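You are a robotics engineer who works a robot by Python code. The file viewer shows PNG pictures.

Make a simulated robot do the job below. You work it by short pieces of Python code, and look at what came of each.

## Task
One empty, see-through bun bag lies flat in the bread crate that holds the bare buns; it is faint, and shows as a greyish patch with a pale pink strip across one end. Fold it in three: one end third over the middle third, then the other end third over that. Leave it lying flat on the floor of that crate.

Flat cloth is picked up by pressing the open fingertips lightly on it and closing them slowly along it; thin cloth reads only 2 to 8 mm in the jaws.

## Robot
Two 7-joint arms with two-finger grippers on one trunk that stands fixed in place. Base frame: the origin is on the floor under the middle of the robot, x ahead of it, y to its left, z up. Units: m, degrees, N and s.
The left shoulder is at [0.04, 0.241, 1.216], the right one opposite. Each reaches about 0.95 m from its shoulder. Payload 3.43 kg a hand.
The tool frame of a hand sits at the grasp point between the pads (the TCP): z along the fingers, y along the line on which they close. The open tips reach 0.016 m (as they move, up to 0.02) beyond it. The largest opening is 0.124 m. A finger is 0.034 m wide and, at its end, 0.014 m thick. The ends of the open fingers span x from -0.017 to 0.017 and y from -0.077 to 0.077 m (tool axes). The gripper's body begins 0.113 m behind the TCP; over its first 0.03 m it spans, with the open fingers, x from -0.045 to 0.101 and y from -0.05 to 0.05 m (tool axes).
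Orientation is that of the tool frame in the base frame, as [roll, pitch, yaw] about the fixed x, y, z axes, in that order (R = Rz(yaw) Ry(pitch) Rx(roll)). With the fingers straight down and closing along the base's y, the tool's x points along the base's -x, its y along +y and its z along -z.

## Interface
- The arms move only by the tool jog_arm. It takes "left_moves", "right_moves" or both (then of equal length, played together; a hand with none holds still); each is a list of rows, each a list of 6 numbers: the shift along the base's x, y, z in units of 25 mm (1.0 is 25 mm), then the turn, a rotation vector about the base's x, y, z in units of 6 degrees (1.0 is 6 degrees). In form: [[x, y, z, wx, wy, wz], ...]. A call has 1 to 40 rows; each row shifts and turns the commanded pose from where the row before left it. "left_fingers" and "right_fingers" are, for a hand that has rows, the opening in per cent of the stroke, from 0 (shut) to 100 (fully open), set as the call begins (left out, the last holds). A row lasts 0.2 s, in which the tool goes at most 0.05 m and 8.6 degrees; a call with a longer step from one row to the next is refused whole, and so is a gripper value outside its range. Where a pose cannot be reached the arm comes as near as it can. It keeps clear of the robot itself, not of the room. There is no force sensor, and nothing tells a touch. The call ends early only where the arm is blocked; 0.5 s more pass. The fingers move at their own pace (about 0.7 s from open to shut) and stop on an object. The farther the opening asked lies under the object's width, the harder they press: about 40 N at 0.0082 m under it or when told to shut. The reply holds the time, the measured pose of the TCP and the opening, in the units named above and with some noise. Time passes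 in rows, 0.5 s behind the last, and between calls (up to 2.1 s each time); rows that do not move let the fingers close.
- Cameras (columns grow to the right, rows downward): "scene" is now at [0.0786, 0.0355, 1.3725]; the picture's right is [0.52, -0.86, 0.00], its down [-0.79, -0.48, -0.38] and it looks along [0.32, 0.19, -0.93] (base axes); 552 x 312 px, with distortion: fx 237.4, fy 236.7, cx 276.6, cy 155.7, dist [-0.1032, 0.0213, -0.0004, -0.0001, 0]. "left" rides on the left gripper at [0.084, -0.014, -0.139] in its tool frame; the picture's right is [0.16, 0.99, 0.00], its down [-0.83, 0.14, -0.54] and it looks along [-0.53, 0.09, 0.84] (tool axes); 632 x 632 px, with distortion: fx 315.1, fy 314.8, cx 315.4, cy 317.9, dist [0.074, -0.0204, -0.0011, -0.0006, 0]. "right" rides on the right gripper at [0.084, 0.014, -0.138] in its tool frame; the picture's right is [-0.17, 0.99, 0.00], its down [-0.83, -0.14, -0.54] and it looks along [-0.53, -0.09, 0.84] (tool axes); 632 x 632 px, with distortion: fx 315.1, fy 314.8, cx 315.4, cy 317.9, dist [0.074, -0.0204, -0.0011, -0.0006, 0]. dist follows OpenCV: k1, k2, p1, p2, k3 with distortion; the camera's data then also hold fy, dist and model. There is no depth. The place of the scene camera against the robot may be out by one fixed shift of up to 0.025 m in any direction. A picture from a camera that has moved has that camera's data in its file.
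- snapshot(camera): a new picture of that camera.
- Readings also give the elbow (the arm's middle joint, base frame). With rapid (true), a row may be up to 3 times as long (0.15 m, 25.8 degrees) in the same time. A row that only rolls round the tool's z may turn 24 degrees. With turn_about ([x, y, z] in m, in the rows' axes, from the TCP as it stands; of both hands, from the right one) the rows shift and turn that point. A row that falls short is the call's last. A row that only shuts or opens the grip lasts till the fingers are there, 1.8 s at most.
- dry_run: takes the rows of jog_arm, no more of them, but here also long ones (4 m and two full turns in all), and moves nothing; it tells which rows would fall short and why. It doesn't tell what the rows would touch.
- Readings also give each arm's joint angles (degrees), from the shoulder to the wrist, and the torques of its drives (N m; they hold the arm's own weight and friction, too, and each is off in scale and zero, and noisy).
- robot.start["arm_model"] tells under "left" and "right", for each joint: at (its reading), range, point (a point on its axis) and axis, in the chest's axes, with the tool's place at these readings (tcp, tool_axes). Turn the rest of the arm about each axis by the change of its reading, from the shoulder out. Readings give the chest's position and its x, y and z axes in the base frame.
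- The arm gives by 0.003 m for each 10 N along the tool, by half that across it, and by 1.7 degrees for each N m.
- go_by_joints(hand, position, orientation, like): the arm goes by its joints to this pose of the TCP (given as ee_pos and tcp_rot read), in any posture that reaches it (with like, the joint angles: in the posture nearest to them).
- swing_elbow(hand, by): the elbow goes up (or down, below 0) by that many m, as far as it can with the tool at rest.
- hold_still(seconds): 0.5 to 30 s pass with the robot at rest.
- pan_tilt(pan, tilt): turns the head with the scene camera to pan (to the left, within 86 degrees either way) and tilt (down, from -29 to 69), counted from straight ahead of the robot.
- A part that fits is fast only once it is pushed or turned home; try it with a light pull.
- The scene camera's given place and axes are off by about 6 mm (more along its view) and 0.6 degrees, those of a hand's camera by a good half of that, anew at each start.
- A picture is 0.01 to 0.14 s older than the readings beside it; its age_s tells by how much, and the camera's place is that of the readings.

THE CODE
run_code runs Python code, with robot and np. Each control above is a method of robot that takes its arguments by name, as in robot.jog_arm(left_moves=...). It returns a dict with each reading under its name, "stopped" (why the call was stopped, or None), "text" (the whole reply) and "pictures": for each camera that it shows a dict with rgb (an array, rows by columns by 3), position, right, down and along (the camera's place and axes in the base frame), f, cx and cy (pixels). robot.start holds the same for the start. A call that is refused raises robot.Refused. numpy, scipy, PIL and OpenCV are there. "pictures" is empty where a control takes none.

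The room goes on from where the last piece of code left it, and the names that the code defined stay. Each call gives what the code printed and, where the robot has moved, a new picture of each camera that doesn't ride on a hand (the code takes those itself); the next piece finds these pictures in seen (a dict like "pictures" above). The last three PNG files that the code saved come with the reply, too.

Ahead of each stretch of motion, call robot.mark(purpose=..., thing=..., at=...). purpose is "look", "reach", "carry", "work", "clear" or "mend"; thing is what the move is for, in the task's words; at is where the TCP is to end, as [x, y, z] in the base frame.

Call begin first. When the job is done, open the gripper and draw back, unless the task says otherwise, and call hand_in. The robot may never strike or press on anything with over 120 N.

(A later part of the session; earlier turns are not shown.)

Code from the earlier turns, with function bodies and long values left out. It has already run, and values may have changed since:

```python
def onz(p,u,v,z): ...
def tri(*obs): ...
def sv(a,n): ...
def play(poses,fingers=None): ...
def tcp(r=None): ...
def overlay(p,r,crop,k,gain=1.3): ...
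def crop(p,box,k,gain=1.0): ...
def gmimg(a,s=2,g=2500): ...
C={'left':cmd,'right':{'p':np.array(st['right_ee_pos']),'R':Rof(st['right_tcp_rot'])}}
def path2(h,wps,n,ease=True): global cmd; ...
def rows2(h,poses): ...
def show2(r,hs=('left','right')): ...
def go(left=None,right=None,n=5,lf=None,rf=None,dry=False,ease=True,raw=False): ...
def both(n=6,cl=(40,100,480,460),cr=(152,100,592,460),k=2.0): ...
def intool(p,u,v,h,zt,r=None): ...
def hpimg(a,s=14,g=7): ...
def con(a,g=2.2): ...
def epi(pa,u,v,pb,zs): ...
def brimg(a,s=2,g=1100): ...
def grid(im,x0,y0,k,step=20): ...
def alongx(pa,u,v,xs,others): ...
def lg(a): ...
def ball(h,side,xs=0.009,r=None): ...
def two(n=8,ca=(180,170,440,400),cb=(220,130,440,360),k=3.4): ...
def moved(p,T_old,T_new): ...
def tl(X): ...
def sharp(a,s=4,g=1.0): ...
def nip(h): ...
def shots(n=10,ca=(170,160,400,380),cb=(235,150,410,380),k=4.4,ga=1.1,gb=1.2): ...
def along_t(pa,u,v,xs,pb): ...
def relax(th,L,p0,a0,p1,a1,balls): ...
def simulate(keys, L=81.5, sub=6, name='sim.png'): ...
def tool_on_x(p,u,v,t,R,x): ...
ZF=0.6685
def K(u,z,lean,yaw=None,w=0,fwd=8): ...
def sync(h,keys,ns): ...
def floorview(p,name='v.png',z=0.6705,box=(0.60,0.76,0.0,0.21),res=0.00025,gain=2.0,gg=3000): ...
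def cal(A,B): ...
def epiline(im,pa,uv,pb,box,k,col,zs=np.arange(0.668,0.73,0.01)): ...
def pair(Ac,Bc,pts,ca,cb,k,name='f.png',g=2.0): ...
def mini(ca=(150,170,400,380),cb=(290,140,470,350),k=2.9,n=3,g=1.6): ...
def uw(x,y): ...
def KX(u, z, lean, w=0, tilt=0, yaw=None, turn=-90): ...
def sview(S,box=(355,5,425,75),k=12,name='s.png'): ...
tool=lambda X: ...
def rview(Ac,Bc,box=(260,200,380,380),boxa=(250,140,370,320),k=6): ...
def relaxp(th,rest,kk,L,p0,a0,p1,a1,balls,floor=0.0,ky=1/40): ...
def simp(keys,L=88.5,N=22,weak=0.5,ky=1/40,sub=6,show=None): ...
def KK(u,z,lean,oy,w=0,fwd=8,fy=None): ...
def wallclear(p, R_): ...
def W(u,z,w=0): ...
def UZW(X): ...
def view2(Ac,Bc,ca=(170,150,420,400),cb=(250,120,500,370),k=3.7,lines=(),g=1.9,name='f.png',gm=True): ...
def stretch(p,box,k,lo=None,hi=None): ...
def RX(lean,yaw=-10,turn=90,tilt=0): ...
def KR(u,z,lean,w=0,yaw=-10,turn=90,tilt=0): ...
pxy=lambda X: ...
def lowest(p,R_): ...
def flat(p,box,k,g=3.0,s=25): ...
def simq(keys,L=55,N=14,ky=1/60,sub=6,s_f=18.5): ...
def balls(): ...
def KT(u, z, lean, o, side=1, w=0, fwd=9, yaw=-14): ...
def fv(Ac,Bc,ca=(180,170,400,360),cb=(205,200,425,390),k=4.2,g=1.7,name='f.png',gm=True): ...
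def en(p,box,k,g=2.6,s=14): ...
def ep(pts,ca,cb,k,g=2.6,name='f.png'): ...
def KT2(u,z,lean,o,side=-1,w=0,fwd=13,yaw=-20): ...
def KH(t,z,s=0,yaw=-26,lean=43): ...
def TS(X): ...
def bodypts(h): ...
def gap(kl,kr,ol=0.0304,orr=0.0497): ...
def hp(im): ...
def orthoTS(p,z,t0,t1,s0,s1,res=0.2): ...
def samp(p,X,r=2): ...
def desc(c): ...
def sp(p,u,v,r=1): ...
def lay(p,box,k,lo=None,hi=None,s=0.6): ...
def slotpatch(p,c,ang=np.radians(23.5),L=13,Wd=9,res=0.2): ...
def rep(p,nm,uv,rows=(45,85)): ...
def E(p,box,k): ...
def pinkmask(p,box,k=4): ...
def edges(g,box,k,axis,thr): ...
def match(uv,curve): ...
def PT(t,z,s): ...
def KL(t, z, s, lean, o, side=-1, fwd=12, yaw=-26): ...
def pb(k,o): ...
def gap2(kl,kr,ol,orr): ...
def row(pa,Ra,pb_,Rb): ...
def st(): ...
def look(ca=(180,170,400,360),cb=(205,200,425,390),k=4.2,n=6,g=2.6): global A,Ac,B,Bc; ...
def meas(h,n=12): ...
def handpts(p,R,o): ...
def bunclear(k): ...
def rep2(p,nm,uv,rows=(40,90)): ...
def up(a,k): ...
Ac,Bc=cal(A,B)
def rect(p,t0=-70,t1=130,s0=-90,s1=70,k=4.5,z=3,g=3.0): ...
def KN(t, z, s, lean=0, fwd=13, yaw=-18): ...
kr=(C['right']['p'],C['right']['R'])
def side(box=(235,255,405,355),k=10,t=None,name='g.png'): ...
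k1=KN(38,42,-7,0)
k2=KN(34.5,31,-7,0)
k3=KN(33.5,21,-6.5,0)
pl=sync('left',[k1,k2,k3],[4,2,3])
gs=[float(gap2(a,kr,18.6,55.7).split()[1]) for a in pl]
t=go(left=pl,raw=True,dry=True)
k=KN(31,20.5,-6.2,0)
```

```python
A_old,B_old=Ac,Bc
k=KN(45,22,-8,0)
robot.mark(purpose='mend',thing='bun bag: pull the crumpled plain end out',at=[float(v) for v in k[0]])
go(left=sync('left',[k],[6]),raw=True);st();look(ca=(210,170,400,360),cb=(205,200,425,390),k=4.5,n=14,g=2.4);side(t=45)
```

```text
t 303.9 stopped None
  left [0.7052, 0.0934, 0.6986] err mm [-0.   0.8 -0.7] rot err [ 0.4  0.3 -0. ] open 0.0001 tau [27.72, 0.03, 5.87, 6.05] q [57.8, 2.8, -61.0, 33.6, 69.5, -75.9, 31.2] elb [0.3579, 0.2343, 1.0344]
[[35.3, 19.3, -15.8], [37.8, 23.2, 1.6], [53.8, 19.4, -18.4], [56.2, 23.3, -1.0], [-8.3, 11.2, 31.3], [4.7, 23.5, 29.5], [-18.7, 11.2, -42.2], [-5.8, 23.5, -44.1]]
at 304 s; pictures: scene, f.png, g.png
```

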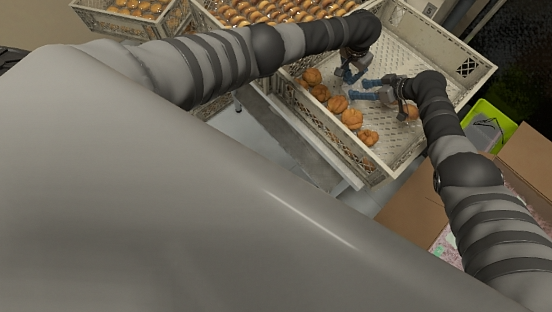

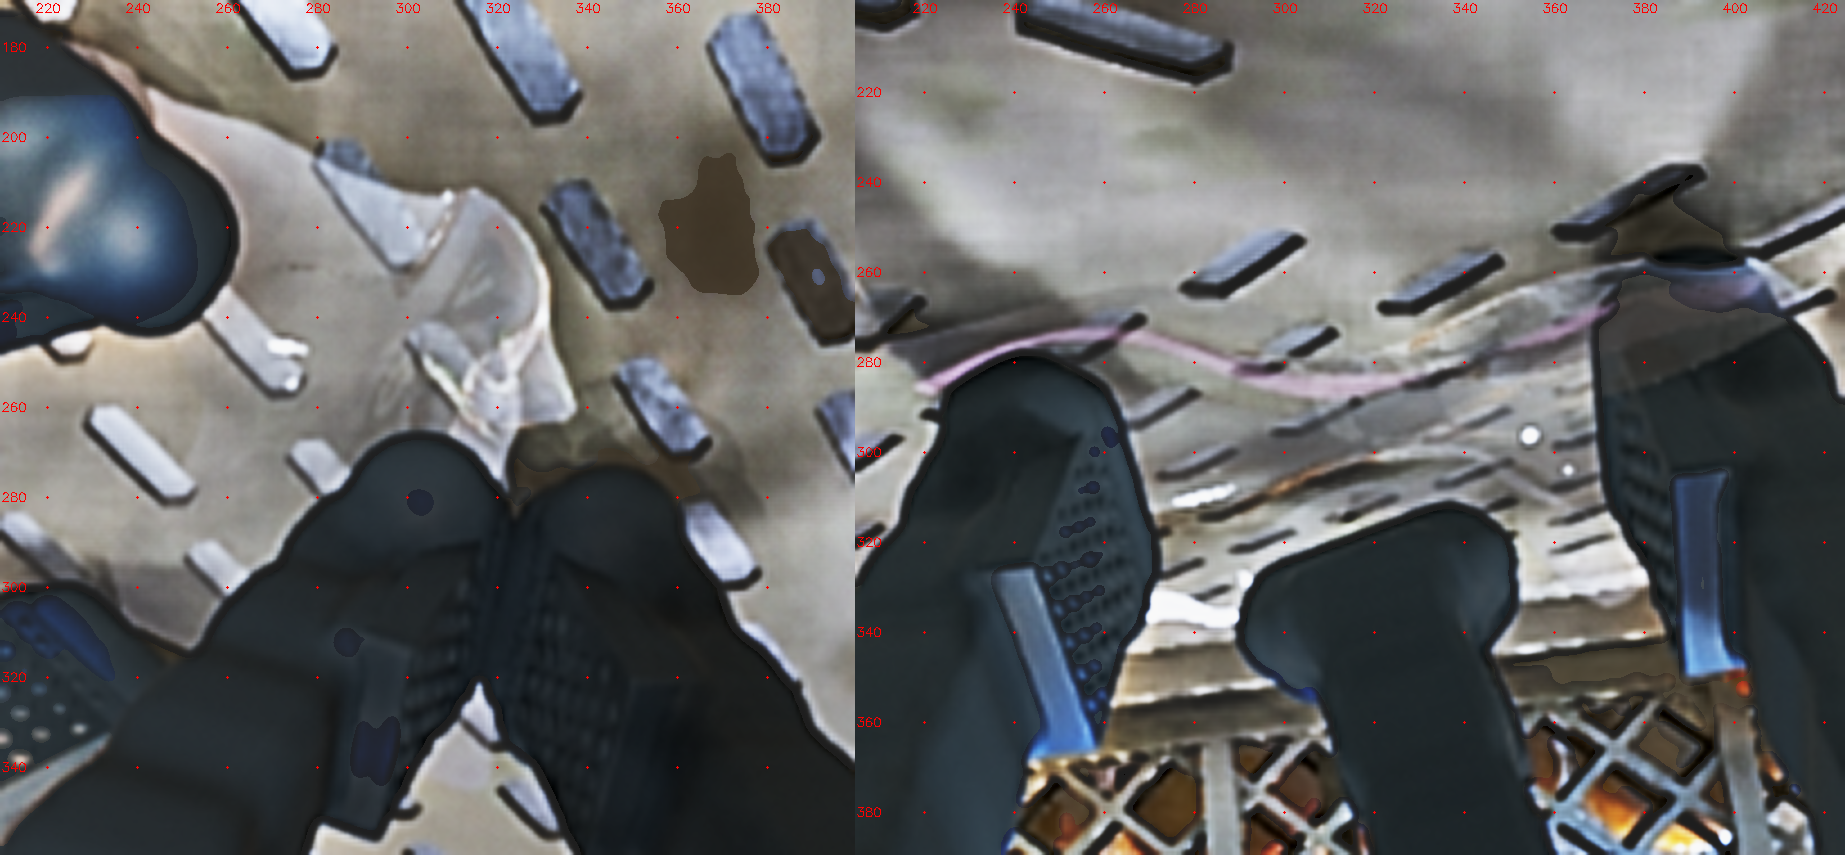

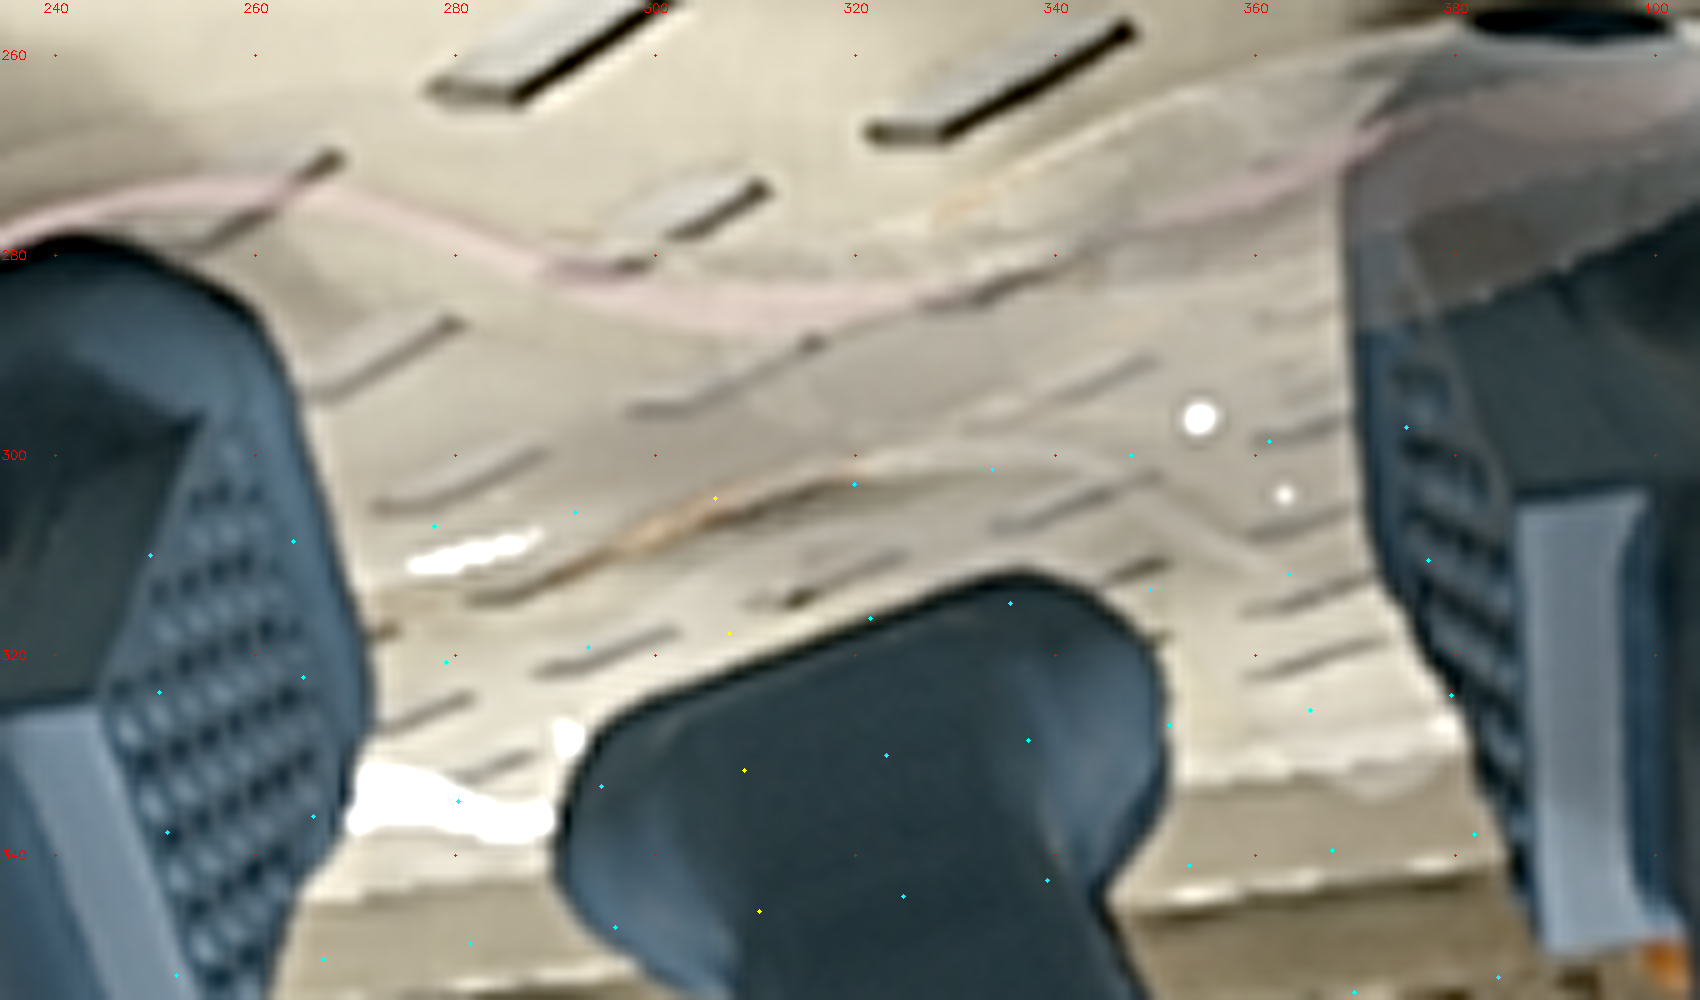

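```python
A_old,B_old=Ac,Bc
k=KN(58,21,-9.5,2)
robot.mark(purpose='mend',thing='bun bag: pull the crumpled plain end out',at=[float(v) for v in k[0]])
go(left=sync('left',[k],[6]),raw=True);st();look(ca=(170,170,380,360),cb=(205,200,425,390),k=4.4,n=14,g=2.4);side(t=58)
```

```text
t 305.5 stopped None
  left [0.71, 0.1042, 0.6985] err mm [ 0.5 -0.4  0.2] rot err [-0.1  0.   0.1] open 0.0001 tau [26.95, 0.04, 5.52, 6.38] q [57.8, 3.6, -61.4, 34.0, 68.3, -75.8, 31.4] elb [0.3606, 0.2377, 1.0338]
[[47.4, 18.9, -16.2], [49.7, 22.9, 1.2], [65.9, 19.5, -18.8], [68.3, 23.6, -1.4], [-8.3, 11.2, 31.3], [4.7, 23.5, 29.5], [-18.7, 11.2, -42.2], [-5.8, 23.5, -44.1]]
at 306 s; pictures: scene, f.png, g.png
```

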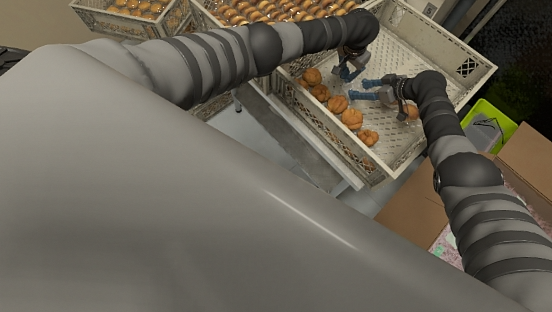

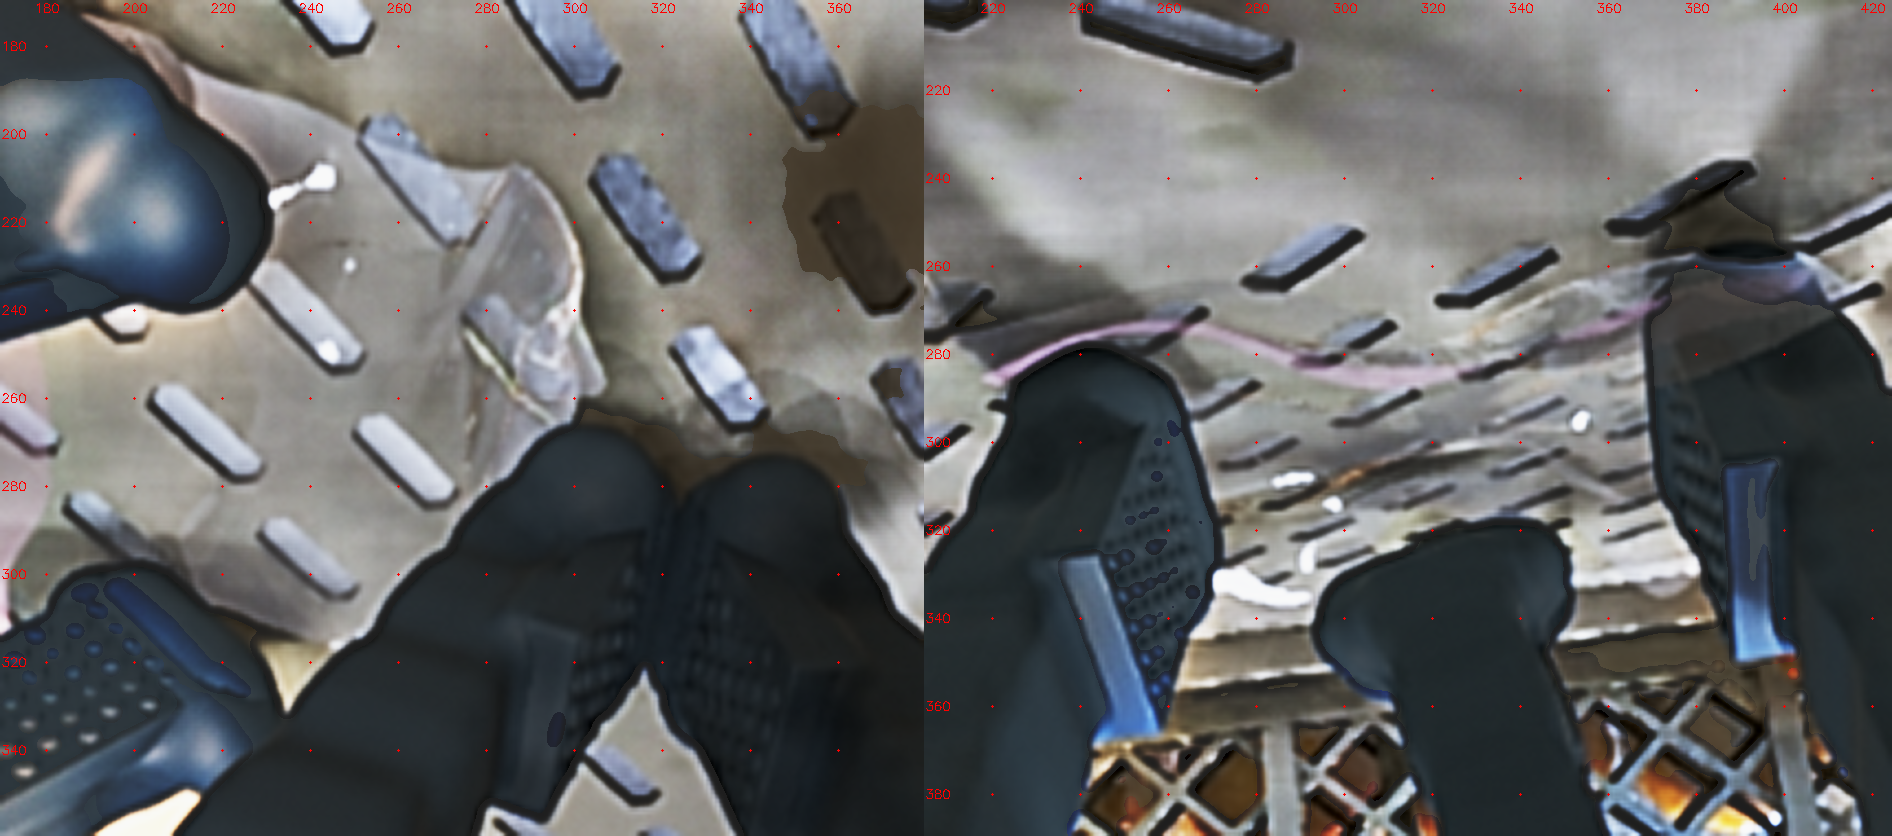

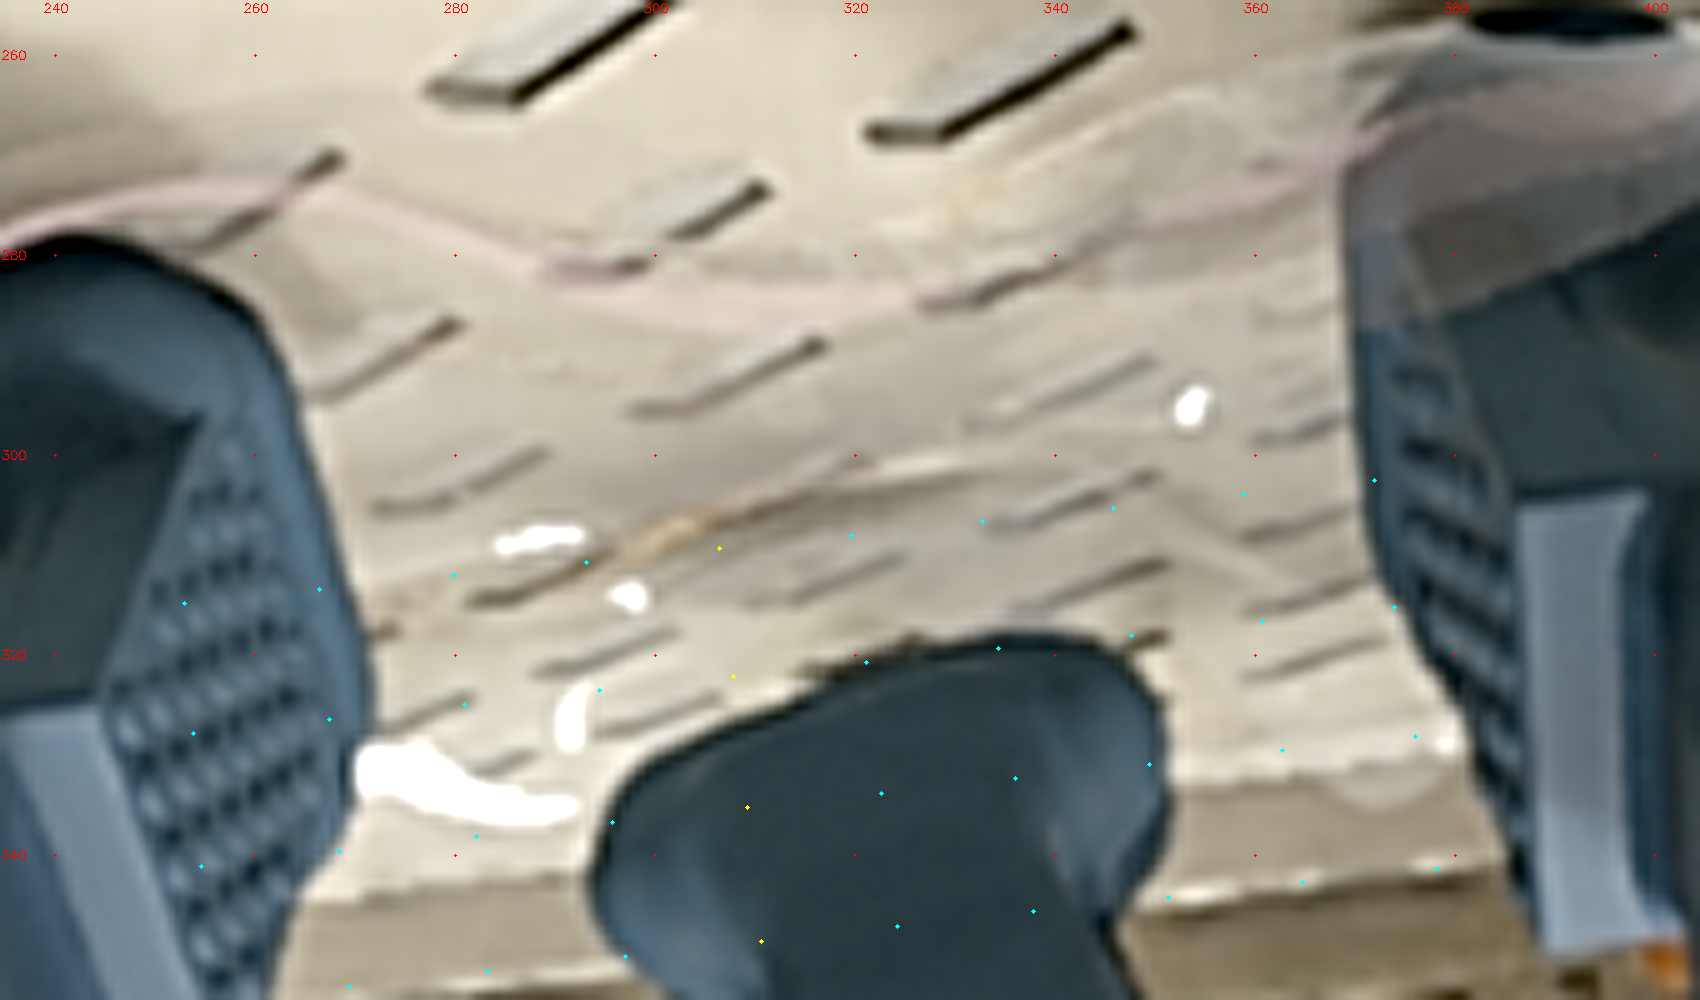

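```python
a=en(A_old,(265,195,355,300),10,2.2);b=en(Ac,(237,195,327,300),10,2.2)
sv(np.hstack([a,b]),'f.png')
sv(np.hstack([rect(A_old,-20,80,-70,50,8,10),rect(Ac,-20,80,-70,50,8,10)]),'g.png')
for uv in ((306,258),(298,263),(287,207),(302,230),(276,245),(278,275),(230,265)):
    print(uv,[TS(onz(Ac,*uv,ZF+z/1000)).tolist() for z in(3,10,18,27)])
print(tri((Ac,306,258),(Bc,374,335)),TS(tri((Ac,306,258),(Bc,374,335))[0]))
```

```text
(306, 258) [[45.0, 3.0, -20.9], [44.0, 10.0, -25.7], [42.7, 18.0, -31.2], [41.3, 27.0, -37.3]]
(298, 263) [[41.7, 3.0, -16.4], [40.8, 10.0, -21.5], [39.8, 18.0, -27.2], [38.5, 27.0, -33.6]]
(287, 207) [[28.9, 3.0, -45.9], [28.5, 10.0, -49.4], [28.3, 18.0, -53.5], [27.9, 27.0, -58.2]]
(302, 230) [[38.7, 3.0, -36.4], [37.9, 10.0, -40.5], [37.0, 18.0, -45.1], [36.0, 27.0, -50.3]]
(276, 245) [[28.0, 3.0, -24.0], [27.8, 10.0, -28.6], [27.4, 18.0, -33.9], [27.2, 27.0, -39.9]]
(278, 275) [[33.0, 3.0, -5.0], [32.5, 10.0, -10.6], [32.0, 18.0, -16.9], [31.3, 27.0, -24.1]]
(230, 265) [[6.5, 3.0, -3.7], [7.3, 10.0, -9.3], [8.3, 18.0, -15.8], [9.3, 27.0, -23.0]]
(array([0.67463588, 0.10238858, 0.69807958]), [array([-0.2, -5.3]), array([-2.4,  2.3])]) [ 40.1  29.6 -41.7]
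at 306 s; pictures: f.png, g.png
```

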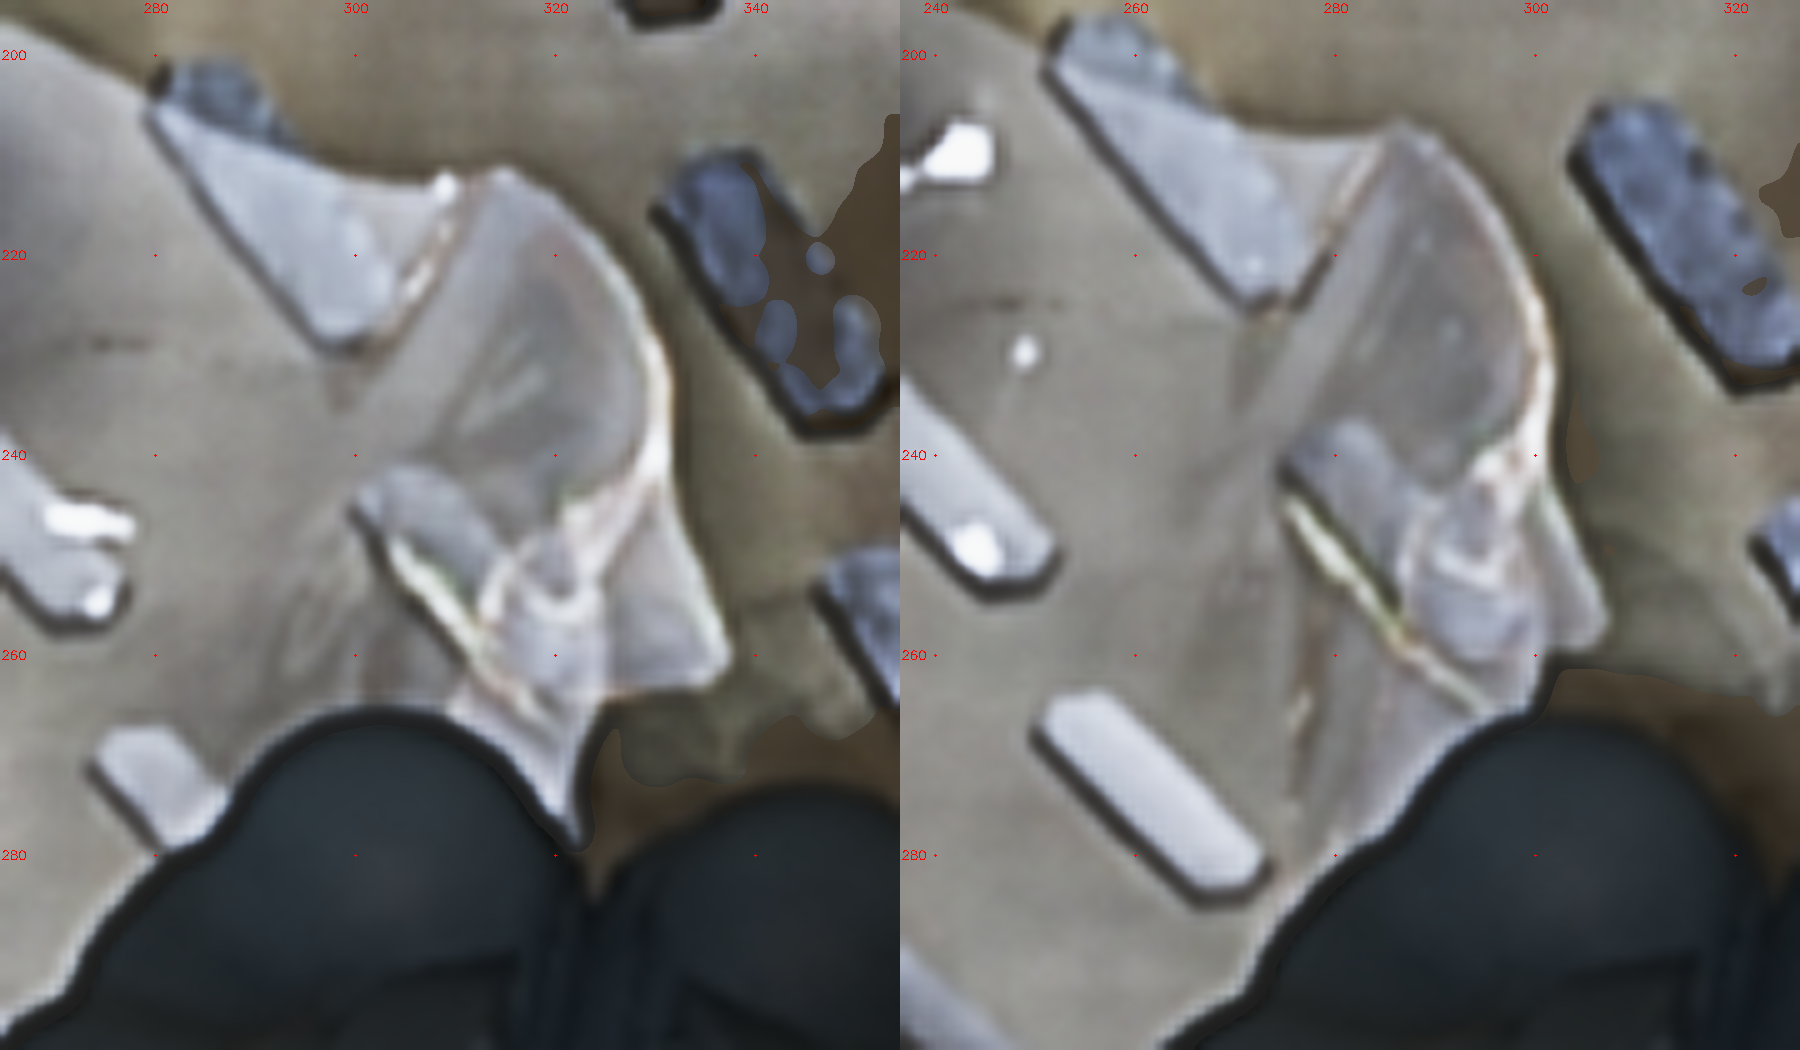

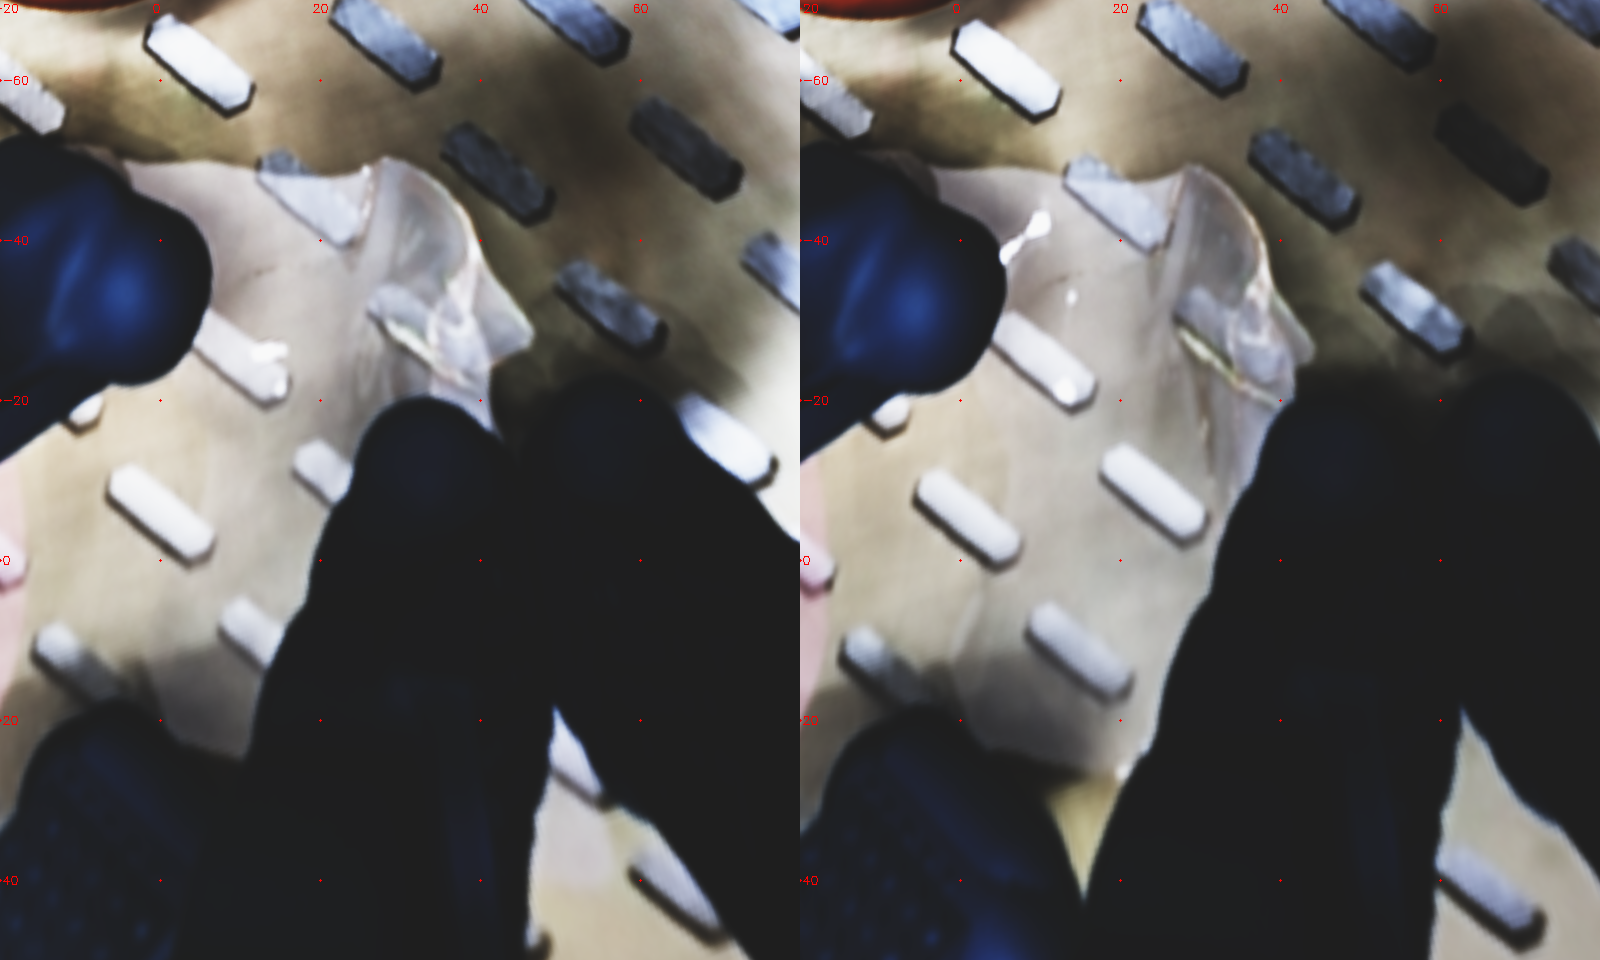

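```python
st()
A_old,B_old=Ac,Bc
k1=KN(64,27,-10,2);k2=KN(62,42,-9,0);k3=KN(52,50,-7,0)
pl=sync('left',[k1,k2,k3],[2,3,3])
kr=(C['right']['p'],C['right']['R'])
print([gap2(a,kr,25,55.7) for a in (k1,k2,k3)],[wallclear(*a) for a in (k1,k2,k3)])
t=go(left=pl,raw=True,dry=True)
if 'every row' in t:
    robot.mark(purpose='mend',thing='bun bag: grip the plain end anew',at=[float(v) for v in k3[0]])
    go(left=pl,raw=True,lf=20);st();look(ca=(200,130,400,340),cb=(205,200,425,390),k=4.4,n=14,g=2.4);side(t=42)
```

```text
[[47.4, 18.9, -16.2], [49.7, 22.9, 1.2], [65.9, 19.5, -18.8], [68.3, 23.6, -1.4], [-8.3, 11.2, 31.3], [4.7, 23.5, 29.5], [-18.7, 11.2, -42.2], [-5.8, 23.5, -44.1]]
['fingers 21.7 body 61.0', 'fingers 27.0 body 65.4', 'fingers 25.0 body 58.8'] [(35, 254), (36, 257), (48, 247)]
every row is in reach
t 307.5 stopped None
  left [0.7094, 0.0989, 0.7259] err mm [ 0.2  0.5 -1.4] rot err [0.4 0.4 0.1] open 0.0248 tau [27.02, 0.4, 6.05, 6.56] q [58.4, 5.5, -59.6, 39.8, 70.9, -81.6, 34.8] elb [0.3618, 0.2494, 1.0398]
[[29.8, 46.6, -12.7], [32.3, 50.5, 4.7], [72.8, 46.8, -18.8], [75.2, 50.7, -1.4], [-8.3, 11.2, 31.4], [4.7, 23.5, 29.6], [-18.8, 11.2, -42.2], [-5.9, 23.5, -44.0]]
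at 308 s; pictures: scene, f.png, g.png
```

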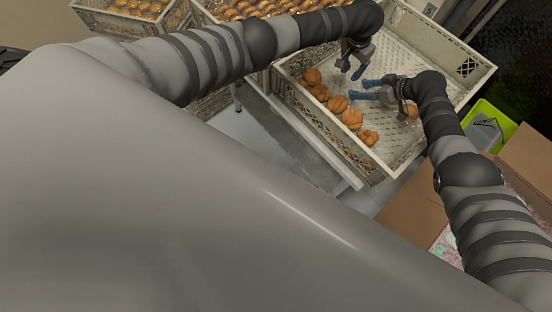

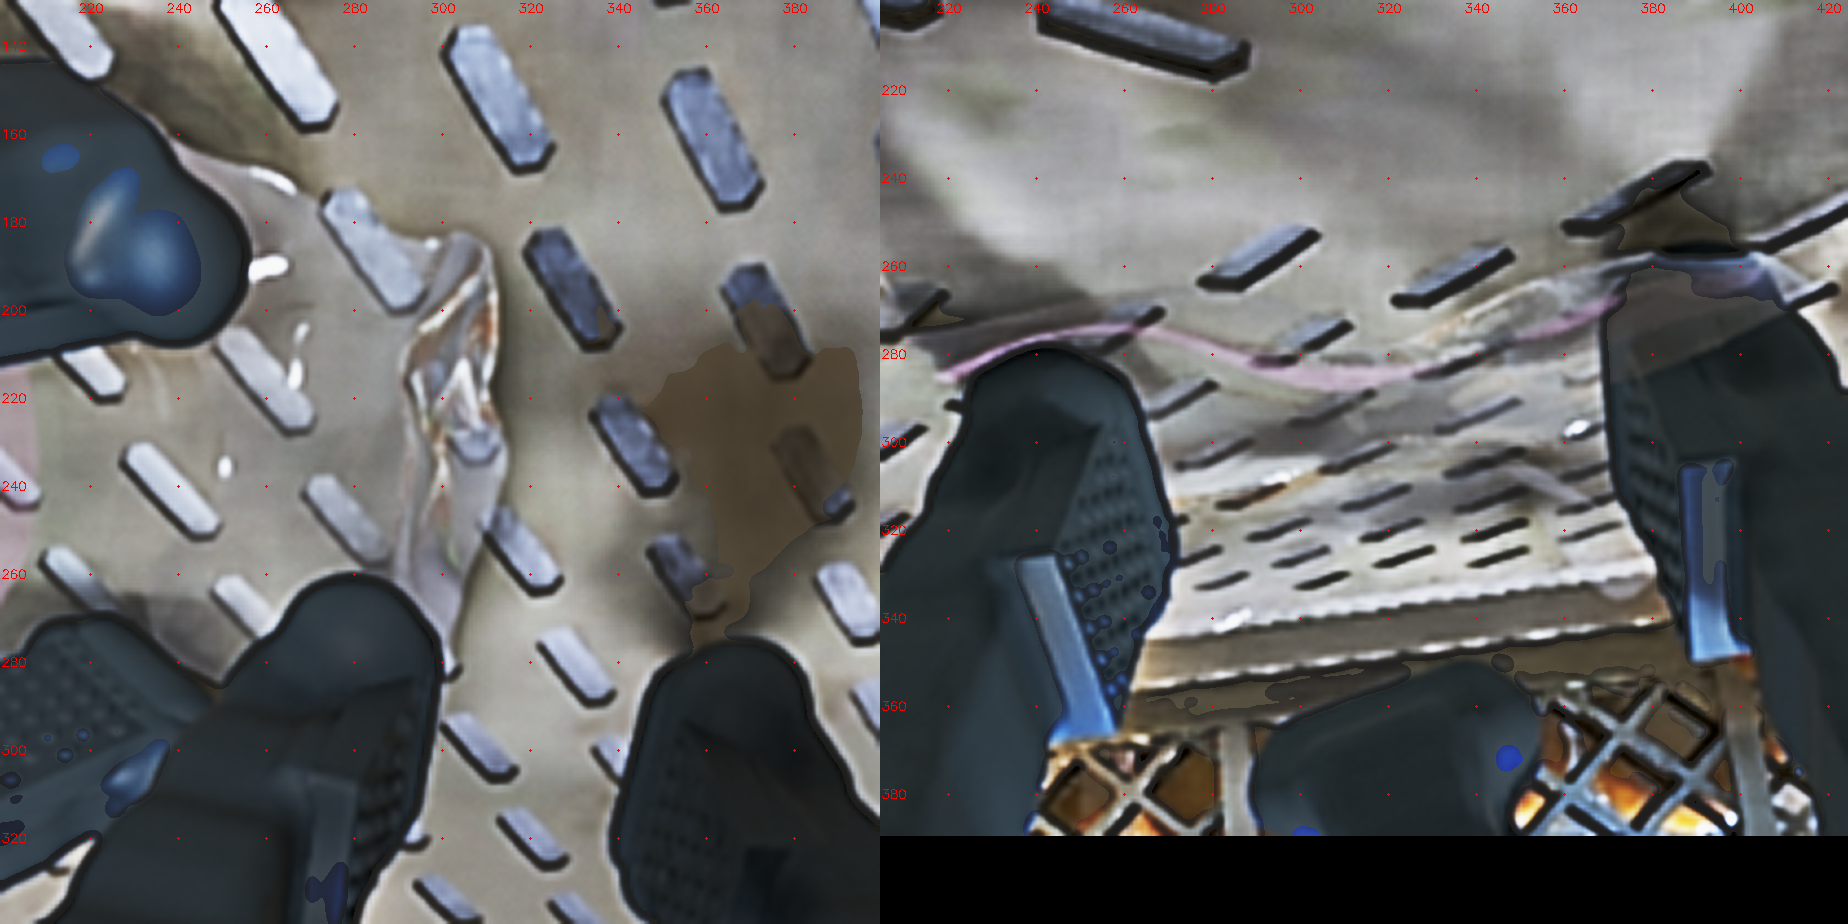

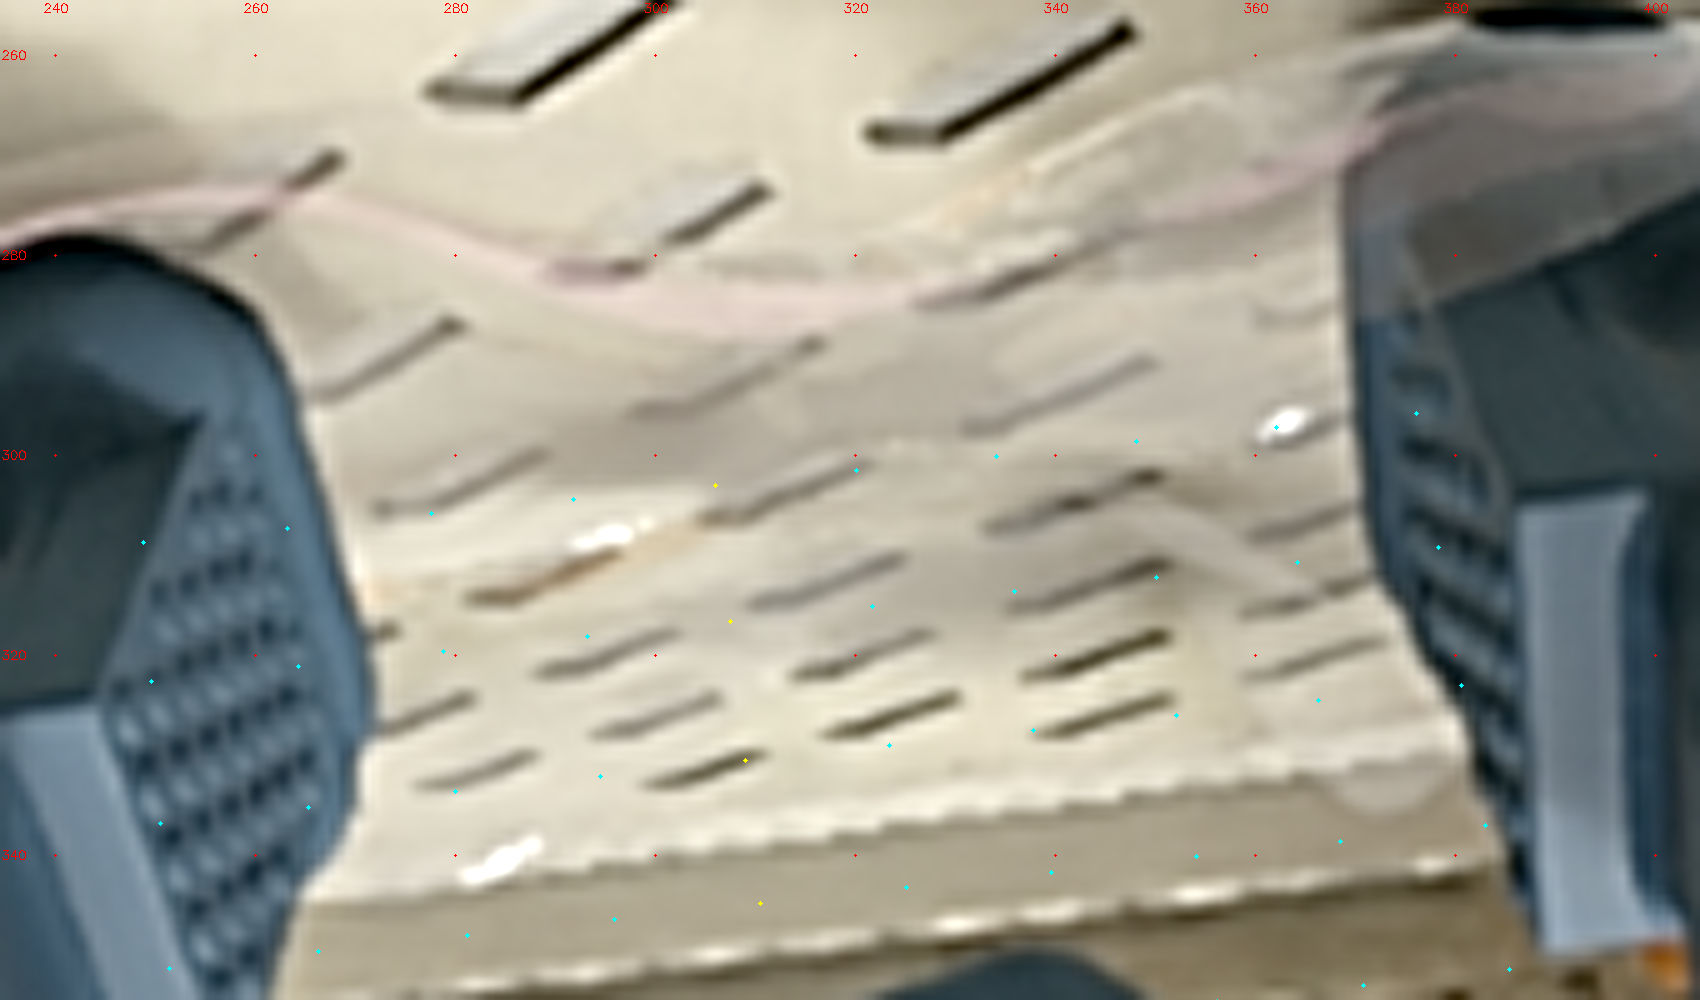

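```python
a=en(Ac,(275,175,330,290),12,2.2);b=lay(Ac,(275,175,330,290),12)
sv(np.hstack([a,b]),'f.png')
c=en(Bc,(262,285,392,350),14,4.0,10);sv(c,'g.png')
print(TS(np.array(Ac['position'])))
for uv in ((291,212),(299,229),(299,245),(292,250),(305,243),(303,262),(314,230),(301,278),(308,185)):
    print(uv,[TS(onz(Ac,*uv,ZF+z/1000)).tolist() for z in(3,12,20,28)])
```

```text
0.18038017 0.43098238
[  20.2  174.3 -116.4]
(291, 212) [[24.7, 3.0, -27.3], [24.4, 12.0, -32.1], [24.2, 20.0, -36.2], [23.9, 28.0, -40.4]]
(299, 229) [[31.6, 3.0, -18.5], [31.0, 12.0, -23.7], [30.5, 20.0, -28.2], [29.9, 28.0, -32.7]]
(299, 245) [[34.3, 3.0, -7.8], [33.6, 12.0, -13.6], [32.9, 20.0, -18.7], [32.3, 28.0, -23.7]]
(292, 250) [[31.1, 3.0, -2.9], [30.4, 12.0, -8.9], [29.9, 20.0, -14.2], [29.5, 28.0, -19.5]]
(305, 243) [[37.5, 3.0, -10.4], [36.6, 12.0, -16.0], [35.8, 20.0, -20.9], [35.0, 28.0, -25.8]]
(303, 262) [[40.0, 3.0, 3.7], [39.0, 12.0, -2.7], [38.0, 20.0, -8.3], [37.1, 28.0, -13.9]]
(314, 230) [[40.3, 3.0, -20.6], [39.3, 12.0, -25.7], [38.3, 20.0, -30.2], [37.4, 28.0, -34.6]]
(301, 278) [[42.1, 3.0, 16.8], [40.9, 12.0, 9.8], [39.9, 20.0, 3.6], [38.9, 28.0, -2.6]]
(308, 185) [[29.8, 3.0, -45.0], [29.3, 12.0, -48.8], [28.9, 20.0, -52.1], [28.4, 28.0, -55.4]]
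at 308 s; pictures: f.png, g.png
```

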